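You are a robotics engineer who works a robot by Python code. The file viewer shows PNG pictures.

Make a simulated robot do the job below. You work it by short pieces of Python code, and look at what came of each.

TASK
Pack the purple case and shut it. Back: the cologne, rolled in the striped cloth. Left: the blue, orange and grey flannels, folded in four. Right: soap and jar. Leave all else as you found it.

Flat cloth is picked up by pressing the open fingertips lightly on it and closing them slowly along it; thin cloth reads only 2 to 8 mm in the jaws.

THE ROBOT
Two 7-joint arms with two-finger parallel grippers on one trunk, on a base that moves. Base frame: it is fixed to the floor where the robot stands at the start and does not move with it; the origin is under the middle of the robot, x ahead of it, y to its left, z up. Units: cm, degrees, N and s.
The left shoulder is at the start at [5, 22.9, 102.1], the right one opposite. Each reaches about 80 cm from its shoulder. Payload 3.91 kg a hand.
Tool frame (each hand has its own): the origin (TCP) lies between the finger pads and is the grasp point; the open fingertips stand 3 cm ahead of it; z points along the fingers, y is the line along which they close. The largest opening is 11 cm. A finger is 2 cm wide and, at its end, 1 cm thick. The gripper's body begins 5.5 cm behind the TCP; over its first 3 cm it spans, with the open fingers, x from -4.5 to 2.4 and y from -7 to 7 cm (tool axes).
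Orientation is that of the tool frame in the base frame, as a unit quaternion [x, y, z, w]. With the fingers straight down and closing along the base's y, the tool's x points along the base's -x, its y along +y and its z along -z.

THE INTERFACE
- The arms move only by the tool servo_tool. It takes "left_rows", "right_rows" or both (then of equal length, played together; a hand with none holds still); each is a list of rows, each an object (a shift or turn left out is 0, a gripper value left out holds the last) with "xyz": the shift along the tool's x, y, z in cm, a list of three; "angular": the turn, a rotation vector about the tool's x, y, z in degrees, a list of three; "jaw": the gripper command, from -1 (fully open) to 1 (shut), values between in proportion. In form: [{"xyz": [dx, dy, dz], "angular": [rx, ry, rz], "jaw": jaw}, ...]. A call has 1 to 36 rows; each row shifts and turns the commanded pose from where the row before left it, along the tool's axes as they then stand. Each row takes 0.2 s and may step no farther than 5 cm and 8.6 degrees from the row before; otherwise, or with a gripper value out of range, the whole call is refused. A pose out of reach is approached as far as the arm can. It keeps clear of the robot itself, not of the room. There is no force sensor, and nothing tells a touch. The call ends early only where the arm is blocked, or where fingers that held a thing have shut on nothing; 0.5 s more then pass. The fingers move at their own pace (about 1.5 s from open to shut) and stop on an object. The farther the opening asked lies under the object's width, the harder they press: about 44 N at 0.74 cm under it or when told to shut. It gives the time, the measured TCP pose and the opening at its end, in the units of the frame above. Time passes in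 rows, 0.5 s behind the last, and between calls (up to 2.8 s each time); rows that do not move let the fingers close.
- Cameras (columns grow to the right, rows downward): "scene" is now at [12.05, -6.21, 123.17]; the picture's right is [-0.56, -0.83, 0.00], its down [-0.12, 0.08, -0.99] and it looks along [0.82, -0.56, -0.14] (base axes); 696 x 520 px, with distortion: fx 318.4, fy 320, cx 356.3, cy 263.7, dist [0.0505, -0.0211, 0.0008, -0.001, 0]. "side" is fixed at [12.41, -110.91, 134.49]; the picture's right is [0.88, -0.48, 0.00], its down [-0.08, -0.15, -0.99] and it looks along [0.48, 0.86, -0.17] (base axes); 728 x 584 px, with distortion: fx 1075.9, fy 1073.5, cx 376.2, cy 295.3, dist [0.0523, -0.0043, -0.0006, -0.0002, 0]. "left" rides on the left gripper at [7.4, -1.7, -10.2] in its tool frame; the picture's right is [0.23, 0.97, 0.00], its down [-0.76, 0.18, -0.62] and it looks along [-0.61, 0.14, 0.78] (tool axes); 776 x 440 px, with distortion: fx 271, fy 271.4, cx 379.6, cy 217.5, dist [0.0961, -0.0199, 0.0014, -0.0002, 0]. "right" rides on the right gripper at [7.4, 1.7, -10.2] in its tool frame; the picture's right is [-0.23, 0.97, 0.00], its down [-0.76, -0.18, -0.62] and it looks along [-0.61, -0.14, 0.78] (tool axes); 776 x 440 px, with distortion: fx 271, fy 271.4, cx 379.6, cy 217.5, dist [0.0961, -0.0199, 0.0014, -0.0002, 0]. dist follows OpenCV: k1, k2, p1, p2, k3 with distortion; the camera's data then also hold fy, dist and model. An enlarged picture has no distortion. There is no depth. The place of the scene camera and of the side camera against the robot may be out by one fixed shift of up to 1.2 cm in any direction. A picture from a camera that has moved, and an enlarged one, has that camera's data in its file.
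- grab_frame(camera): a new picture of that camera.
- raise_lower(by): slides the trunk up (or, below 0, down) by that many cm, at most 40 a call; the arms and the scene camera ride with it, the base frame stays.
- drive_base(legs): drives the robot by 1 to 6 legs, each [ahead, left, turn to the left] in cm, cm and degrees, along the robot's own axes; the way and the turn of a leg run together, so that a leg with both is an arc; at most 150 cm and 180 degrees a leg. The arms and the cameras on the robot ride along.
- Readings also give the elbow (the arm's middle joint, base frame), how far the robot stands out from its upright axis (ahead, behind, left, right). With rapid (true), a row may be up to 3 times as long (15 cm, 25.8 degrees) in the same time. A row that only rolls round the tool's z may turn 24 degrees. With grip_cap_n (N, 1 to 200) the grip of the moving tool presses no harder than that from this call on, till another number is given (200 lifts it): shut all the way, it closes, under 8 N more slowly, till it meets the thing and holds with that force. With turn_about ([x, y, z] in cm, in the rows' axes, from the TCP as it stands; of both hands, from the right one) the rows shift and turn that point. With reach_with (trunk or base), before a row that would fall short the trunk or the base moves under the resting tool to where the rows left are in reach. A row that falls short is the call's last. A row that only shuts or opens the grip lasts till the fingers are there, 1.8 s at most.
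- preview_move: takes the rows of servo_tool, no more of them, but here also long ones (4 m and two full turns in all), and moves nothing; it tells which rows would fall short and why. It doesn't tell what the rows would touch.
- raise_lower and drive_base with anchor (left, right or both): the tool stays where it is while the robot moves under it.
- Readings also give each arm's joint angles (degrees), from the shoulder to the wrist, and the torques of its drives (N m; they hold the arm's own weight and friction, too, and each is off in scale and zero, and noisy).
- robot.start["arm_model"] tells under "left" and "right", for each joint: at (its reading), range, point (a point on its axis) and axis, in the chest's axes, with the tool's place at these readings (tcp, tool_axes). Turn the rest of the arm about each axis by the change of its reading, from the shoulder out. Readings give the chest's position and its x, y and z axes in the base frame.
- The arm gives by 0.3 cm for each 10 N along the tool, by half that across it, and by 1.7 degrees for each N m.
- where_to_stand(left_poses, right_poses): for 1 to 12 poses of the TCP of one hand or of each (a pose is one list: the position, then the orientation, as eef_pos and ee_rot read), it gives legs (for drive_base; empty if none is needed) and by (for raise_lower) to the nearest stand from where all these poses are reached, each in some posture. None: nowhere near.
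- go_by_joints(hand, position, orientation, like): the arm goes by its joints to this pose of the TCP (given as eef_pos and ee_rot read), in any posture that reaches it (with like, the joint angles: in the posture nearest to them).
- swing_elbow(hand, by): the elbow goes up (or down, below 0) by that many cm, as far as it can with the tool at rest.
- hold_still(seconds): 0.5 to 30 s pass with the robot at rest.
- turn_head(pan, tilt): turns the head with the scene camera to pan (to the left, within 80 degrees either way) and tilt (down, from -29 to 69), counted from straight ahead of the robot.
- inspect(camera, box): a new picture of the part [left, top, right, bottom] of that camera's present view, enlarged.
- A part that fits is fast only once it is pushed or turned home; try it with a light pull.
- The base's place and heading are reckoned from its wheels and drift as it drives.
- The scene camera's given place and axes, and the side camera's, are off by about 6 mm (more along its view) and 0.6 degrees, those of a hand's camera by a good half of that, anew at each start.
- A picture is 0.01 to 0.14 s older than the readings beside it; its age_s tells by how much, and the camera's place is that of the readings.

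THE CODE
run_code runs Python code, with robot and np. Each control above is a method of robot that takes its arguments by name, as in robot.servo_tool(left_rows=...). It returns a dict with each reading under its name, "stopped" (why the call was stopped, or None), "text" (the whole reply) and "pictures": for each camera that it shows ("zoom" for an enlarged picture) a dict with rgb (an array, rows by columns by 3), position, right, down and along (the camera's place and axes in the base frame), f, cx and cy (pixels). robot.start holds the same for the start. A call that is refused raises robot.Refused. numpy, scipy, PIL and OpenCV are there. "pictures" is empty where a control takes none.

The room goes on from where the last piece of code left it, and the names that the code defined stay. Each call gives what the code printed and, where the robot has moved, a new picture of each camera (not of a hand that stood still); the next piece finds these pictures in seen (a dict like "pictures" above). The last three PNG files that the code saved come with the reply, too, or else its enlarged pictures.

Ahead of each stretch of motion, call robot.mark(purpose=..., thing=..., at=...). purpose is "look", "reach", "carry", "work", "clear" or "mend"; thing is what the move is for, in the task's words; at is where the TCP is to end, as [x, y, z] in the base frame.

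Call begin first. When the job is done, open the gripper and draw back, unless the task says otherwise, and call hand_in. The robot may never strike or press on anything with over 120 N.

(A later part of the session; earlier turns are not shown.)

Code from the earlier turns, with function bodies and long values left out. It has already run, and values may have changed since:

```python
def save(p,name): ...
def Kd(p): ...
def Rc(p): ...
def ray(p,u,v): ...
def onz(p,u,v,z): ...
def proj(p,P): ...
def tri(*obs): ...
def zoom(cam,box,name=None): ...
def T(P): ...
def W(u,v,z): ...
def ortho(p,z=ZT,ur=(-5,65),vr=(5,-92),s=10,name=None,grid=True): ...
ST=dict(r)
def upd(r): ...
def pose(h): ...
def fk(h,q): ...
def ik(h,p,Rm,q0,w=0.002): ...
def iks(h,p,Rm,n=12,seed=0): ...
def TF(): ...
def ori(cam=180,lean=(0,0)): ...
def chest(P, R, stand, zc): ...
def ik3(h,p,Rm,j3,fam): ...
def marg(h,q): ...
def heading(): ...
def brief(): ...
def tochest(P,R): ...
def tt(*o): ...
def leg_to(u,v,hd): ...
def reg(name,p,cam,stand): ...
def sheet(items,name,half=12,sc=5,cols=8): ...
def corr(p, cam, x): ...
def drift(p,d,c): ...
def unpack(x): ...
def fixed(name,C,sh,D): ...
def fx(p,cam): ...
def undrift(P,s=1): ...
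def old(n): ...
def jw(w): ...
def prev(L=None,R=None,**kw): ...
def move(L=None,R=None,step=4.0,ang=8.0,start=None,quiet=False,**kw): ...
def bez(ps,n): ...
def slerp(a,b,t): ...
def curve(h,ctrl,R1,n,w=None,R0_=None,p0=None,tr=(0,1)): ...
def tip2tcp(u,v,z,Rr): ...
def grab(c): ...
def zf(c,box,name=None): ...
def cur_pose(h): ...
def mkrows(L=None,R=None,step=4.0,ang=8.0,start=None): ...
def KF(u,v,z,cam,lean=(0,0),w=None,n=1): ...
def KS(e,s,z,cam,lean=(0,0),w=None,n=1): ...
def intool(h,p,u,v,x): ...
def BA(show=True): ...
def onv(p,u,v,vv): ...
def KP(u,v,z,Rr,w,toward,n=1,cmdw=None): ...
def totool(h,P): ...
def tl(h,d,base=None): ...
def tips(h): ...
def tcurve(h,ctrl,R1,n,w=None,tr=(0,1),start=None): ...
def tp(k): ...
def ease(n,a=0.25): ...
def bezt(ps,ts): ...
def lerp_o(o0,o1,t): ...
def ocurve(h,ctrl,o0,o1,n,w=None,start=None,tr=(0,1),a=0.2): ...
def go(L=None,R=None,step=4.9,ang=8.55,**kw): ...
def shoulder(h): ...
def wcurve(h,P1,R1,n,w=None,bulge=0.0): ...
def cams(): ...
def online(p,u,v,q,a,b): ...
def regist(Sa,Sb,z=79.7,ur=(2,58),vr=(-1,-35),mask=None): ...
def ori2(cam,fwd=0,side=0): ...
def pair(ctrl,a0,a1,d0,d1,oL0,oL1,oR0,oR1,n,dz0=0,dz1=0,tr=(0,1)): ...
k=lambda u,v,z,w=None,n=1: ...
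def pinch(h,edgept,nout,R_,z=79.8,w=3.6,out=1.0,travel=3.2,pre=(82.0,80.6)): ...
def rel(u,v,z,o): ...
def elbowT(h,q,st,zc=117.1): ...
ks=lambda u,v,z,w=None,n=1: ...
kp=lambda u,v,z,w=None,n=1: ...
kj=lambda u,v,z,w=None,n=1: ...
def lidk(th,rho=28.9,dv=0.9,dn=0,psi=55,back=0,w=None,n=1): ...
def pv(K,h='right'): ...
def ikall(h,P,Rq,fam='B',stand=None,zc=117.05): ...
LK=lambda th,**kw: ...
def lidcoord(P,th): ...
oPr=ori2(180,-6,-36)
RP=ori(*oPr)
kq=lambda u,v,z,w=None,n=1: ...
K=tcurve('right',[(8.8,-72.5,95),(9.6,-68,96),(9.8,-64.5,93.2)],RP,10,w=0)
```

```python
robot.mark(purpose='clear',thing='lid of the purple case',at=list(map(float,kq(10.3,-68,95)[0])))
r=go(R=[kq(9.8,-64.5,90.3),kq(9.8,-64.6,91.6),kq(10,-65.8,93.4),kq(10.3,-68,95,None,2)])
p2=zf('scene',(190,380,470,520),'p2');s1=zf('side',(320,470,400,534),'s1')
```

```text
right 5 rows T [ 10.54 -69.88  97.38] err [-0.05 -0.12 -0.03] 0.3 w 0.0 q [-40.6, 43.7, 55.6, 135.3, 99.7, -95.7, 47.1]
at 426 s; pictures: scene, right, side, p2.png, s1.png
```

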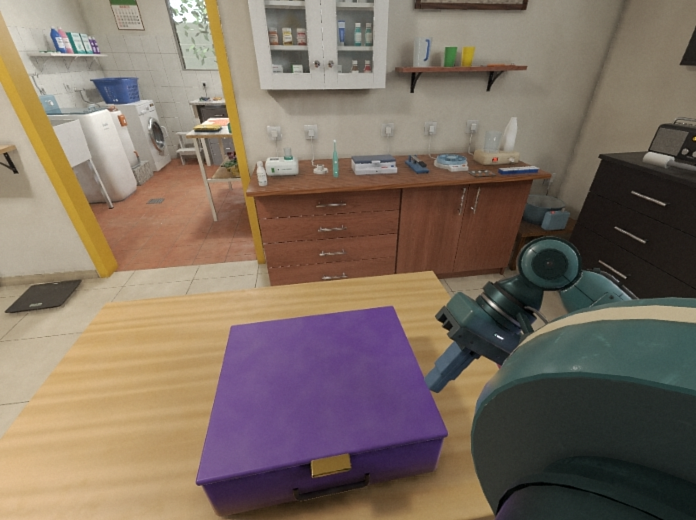

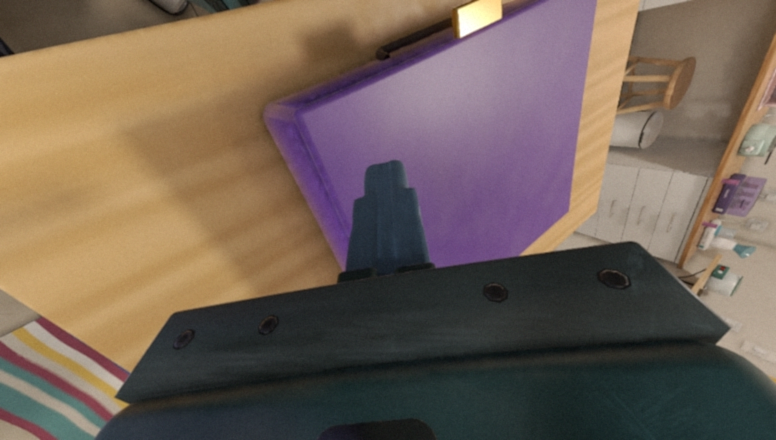

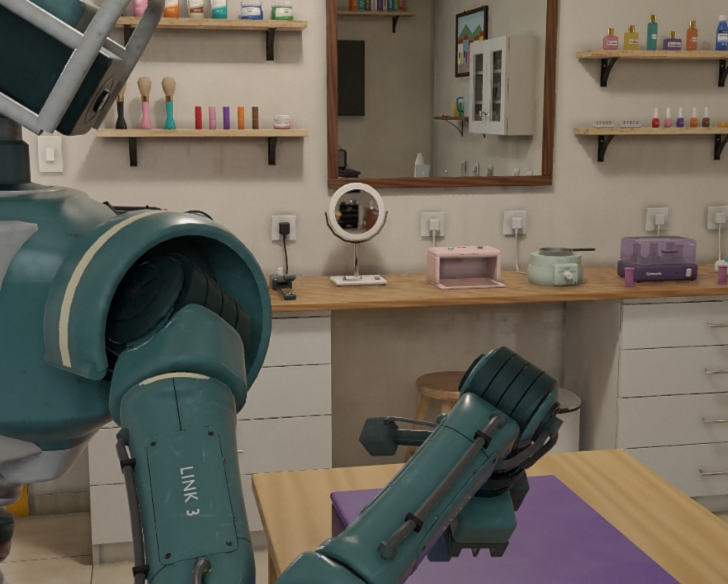

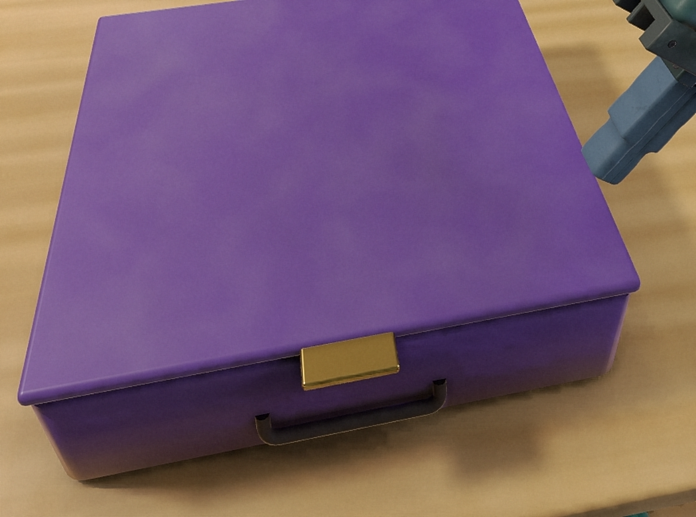

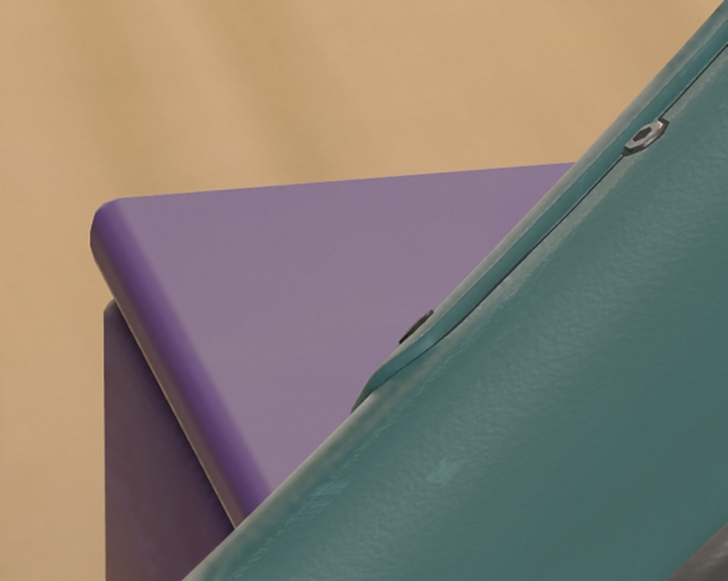

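```python
RF=ori(*ori2(180,-3,-60))
K=tcurve('right',[(11,-73,99),(11,-79,102)],RF,8,w=6)
robot.mark(purpose='clear',thing='purple case',at=list(map(float,K[-1][0])))
r=go(R=K)
f1=zf('scene',(170,280,470,520),'f1');f2=zf('side',(310,440,600,584),'f2');f3=zf('right',(250,0,650,260),'f3')
a=grab('scene');ortho(a,89.55,(0,45),(-30,-90),12,None)
brief()
```

```text
right 8 rows T [ 11.03 -81.77 103.47] err [-0.1  -0.17 -0.03] 0.3 w 5.98 q [-46.8, 35.8, 78.4, 113.5, 126.4, -105.5, 25.1]
left T [-3.32 -5.39 98.81] w 2.99 q [94.9, 62.6, -97.2, 99.8, 104.9, -71.3, -81.0] elb [-38.14  -1.01 118.3 ]
right T [ 11.03 -81.77 103.47] w 5.98 q [-46.8, 35.8, 78.4, 113.5, 126.4, -105.5, 25.1] elb [-15.35 -96.2  100.41]
t 428.4 chest [-28.56 -53.89 117.14] hd 33.29 out [53.0, 30.0, 56.0, 65.0] stopped None
at 428 s; pictures: scene, right, side, f1.png, f2.png, f3.png
```

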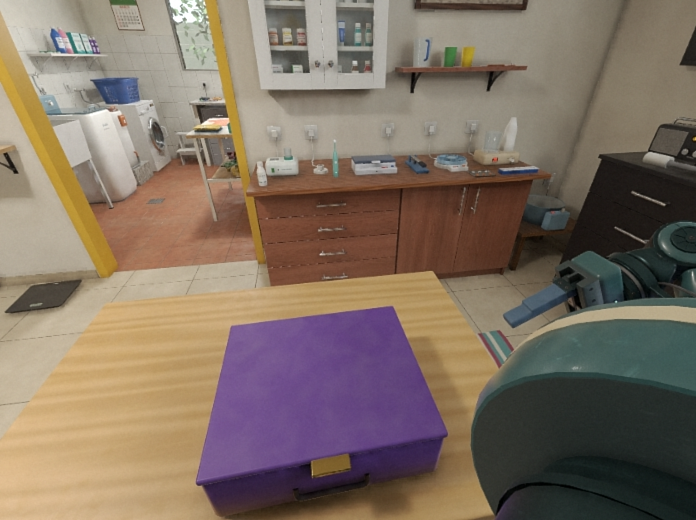

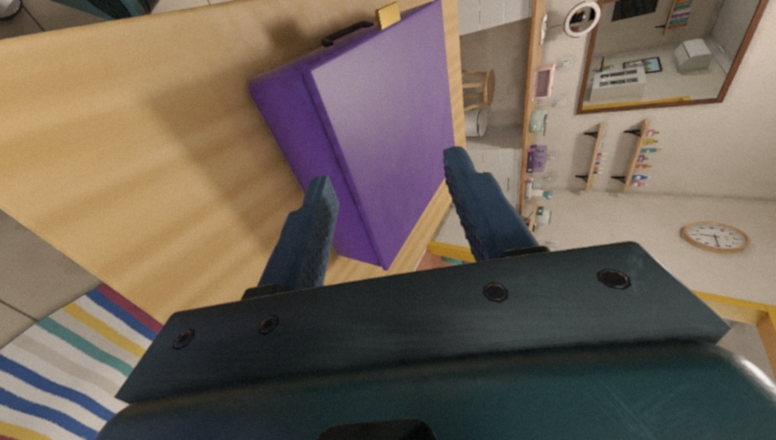

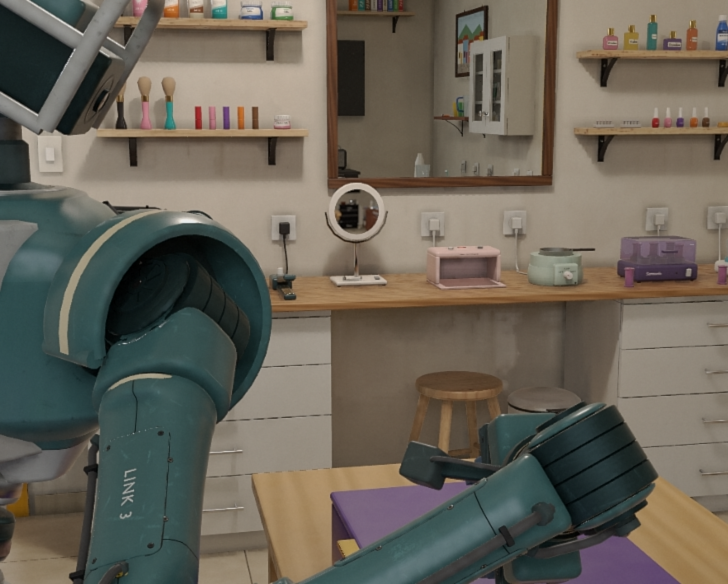

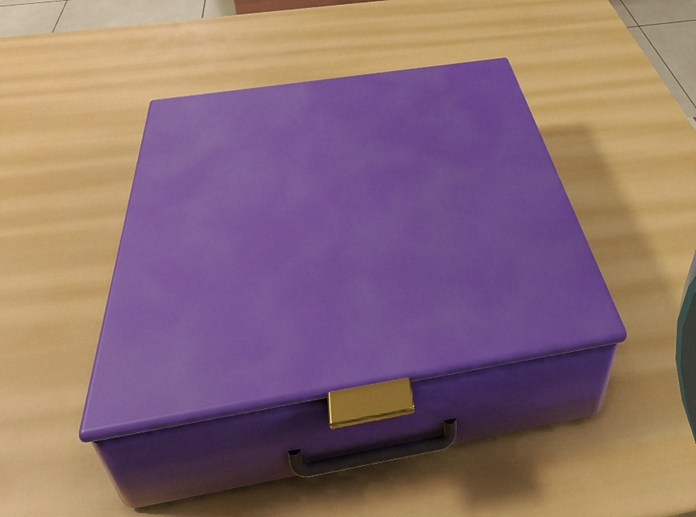

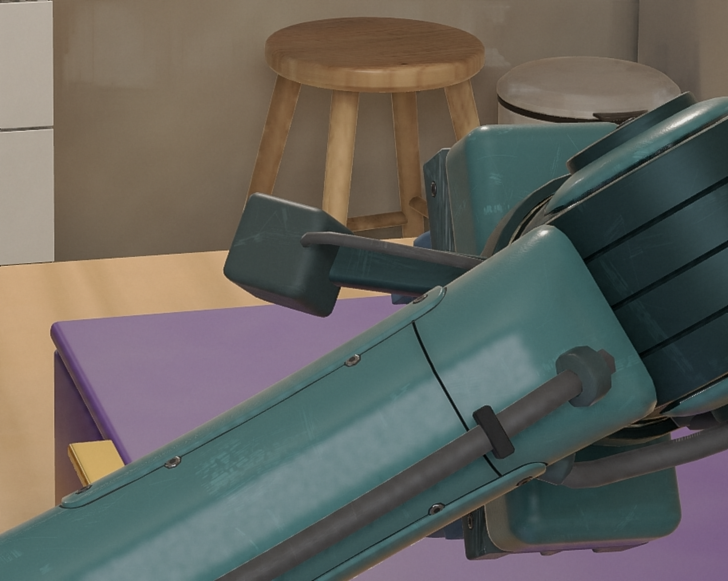

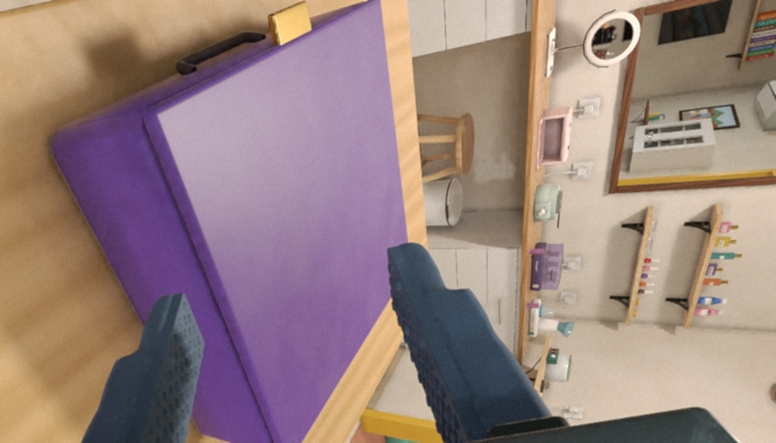

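```python
gf=grab('right')
print('front right',tt((f1,624,331),(f3,157,112)))
print('back right',tt((f1,508,59),(gf,387,268)))
print('front left',tt((f1,82,432),(f2,57,323)))
```

```text
front right (array([  6.34, -69.88,  89.92]), array([0.17, 0.17]))
back right (array([ 33.1 , -69.13,  89.85]), array([0.35, 0.35]))
front left (array([  5.7 , -37.36,  89.73]), array([0.05, 0.05]))
at 428 s; pictures: none, as the robot has not moved
```

Request:
hand_in()

```text
Handed in.
```

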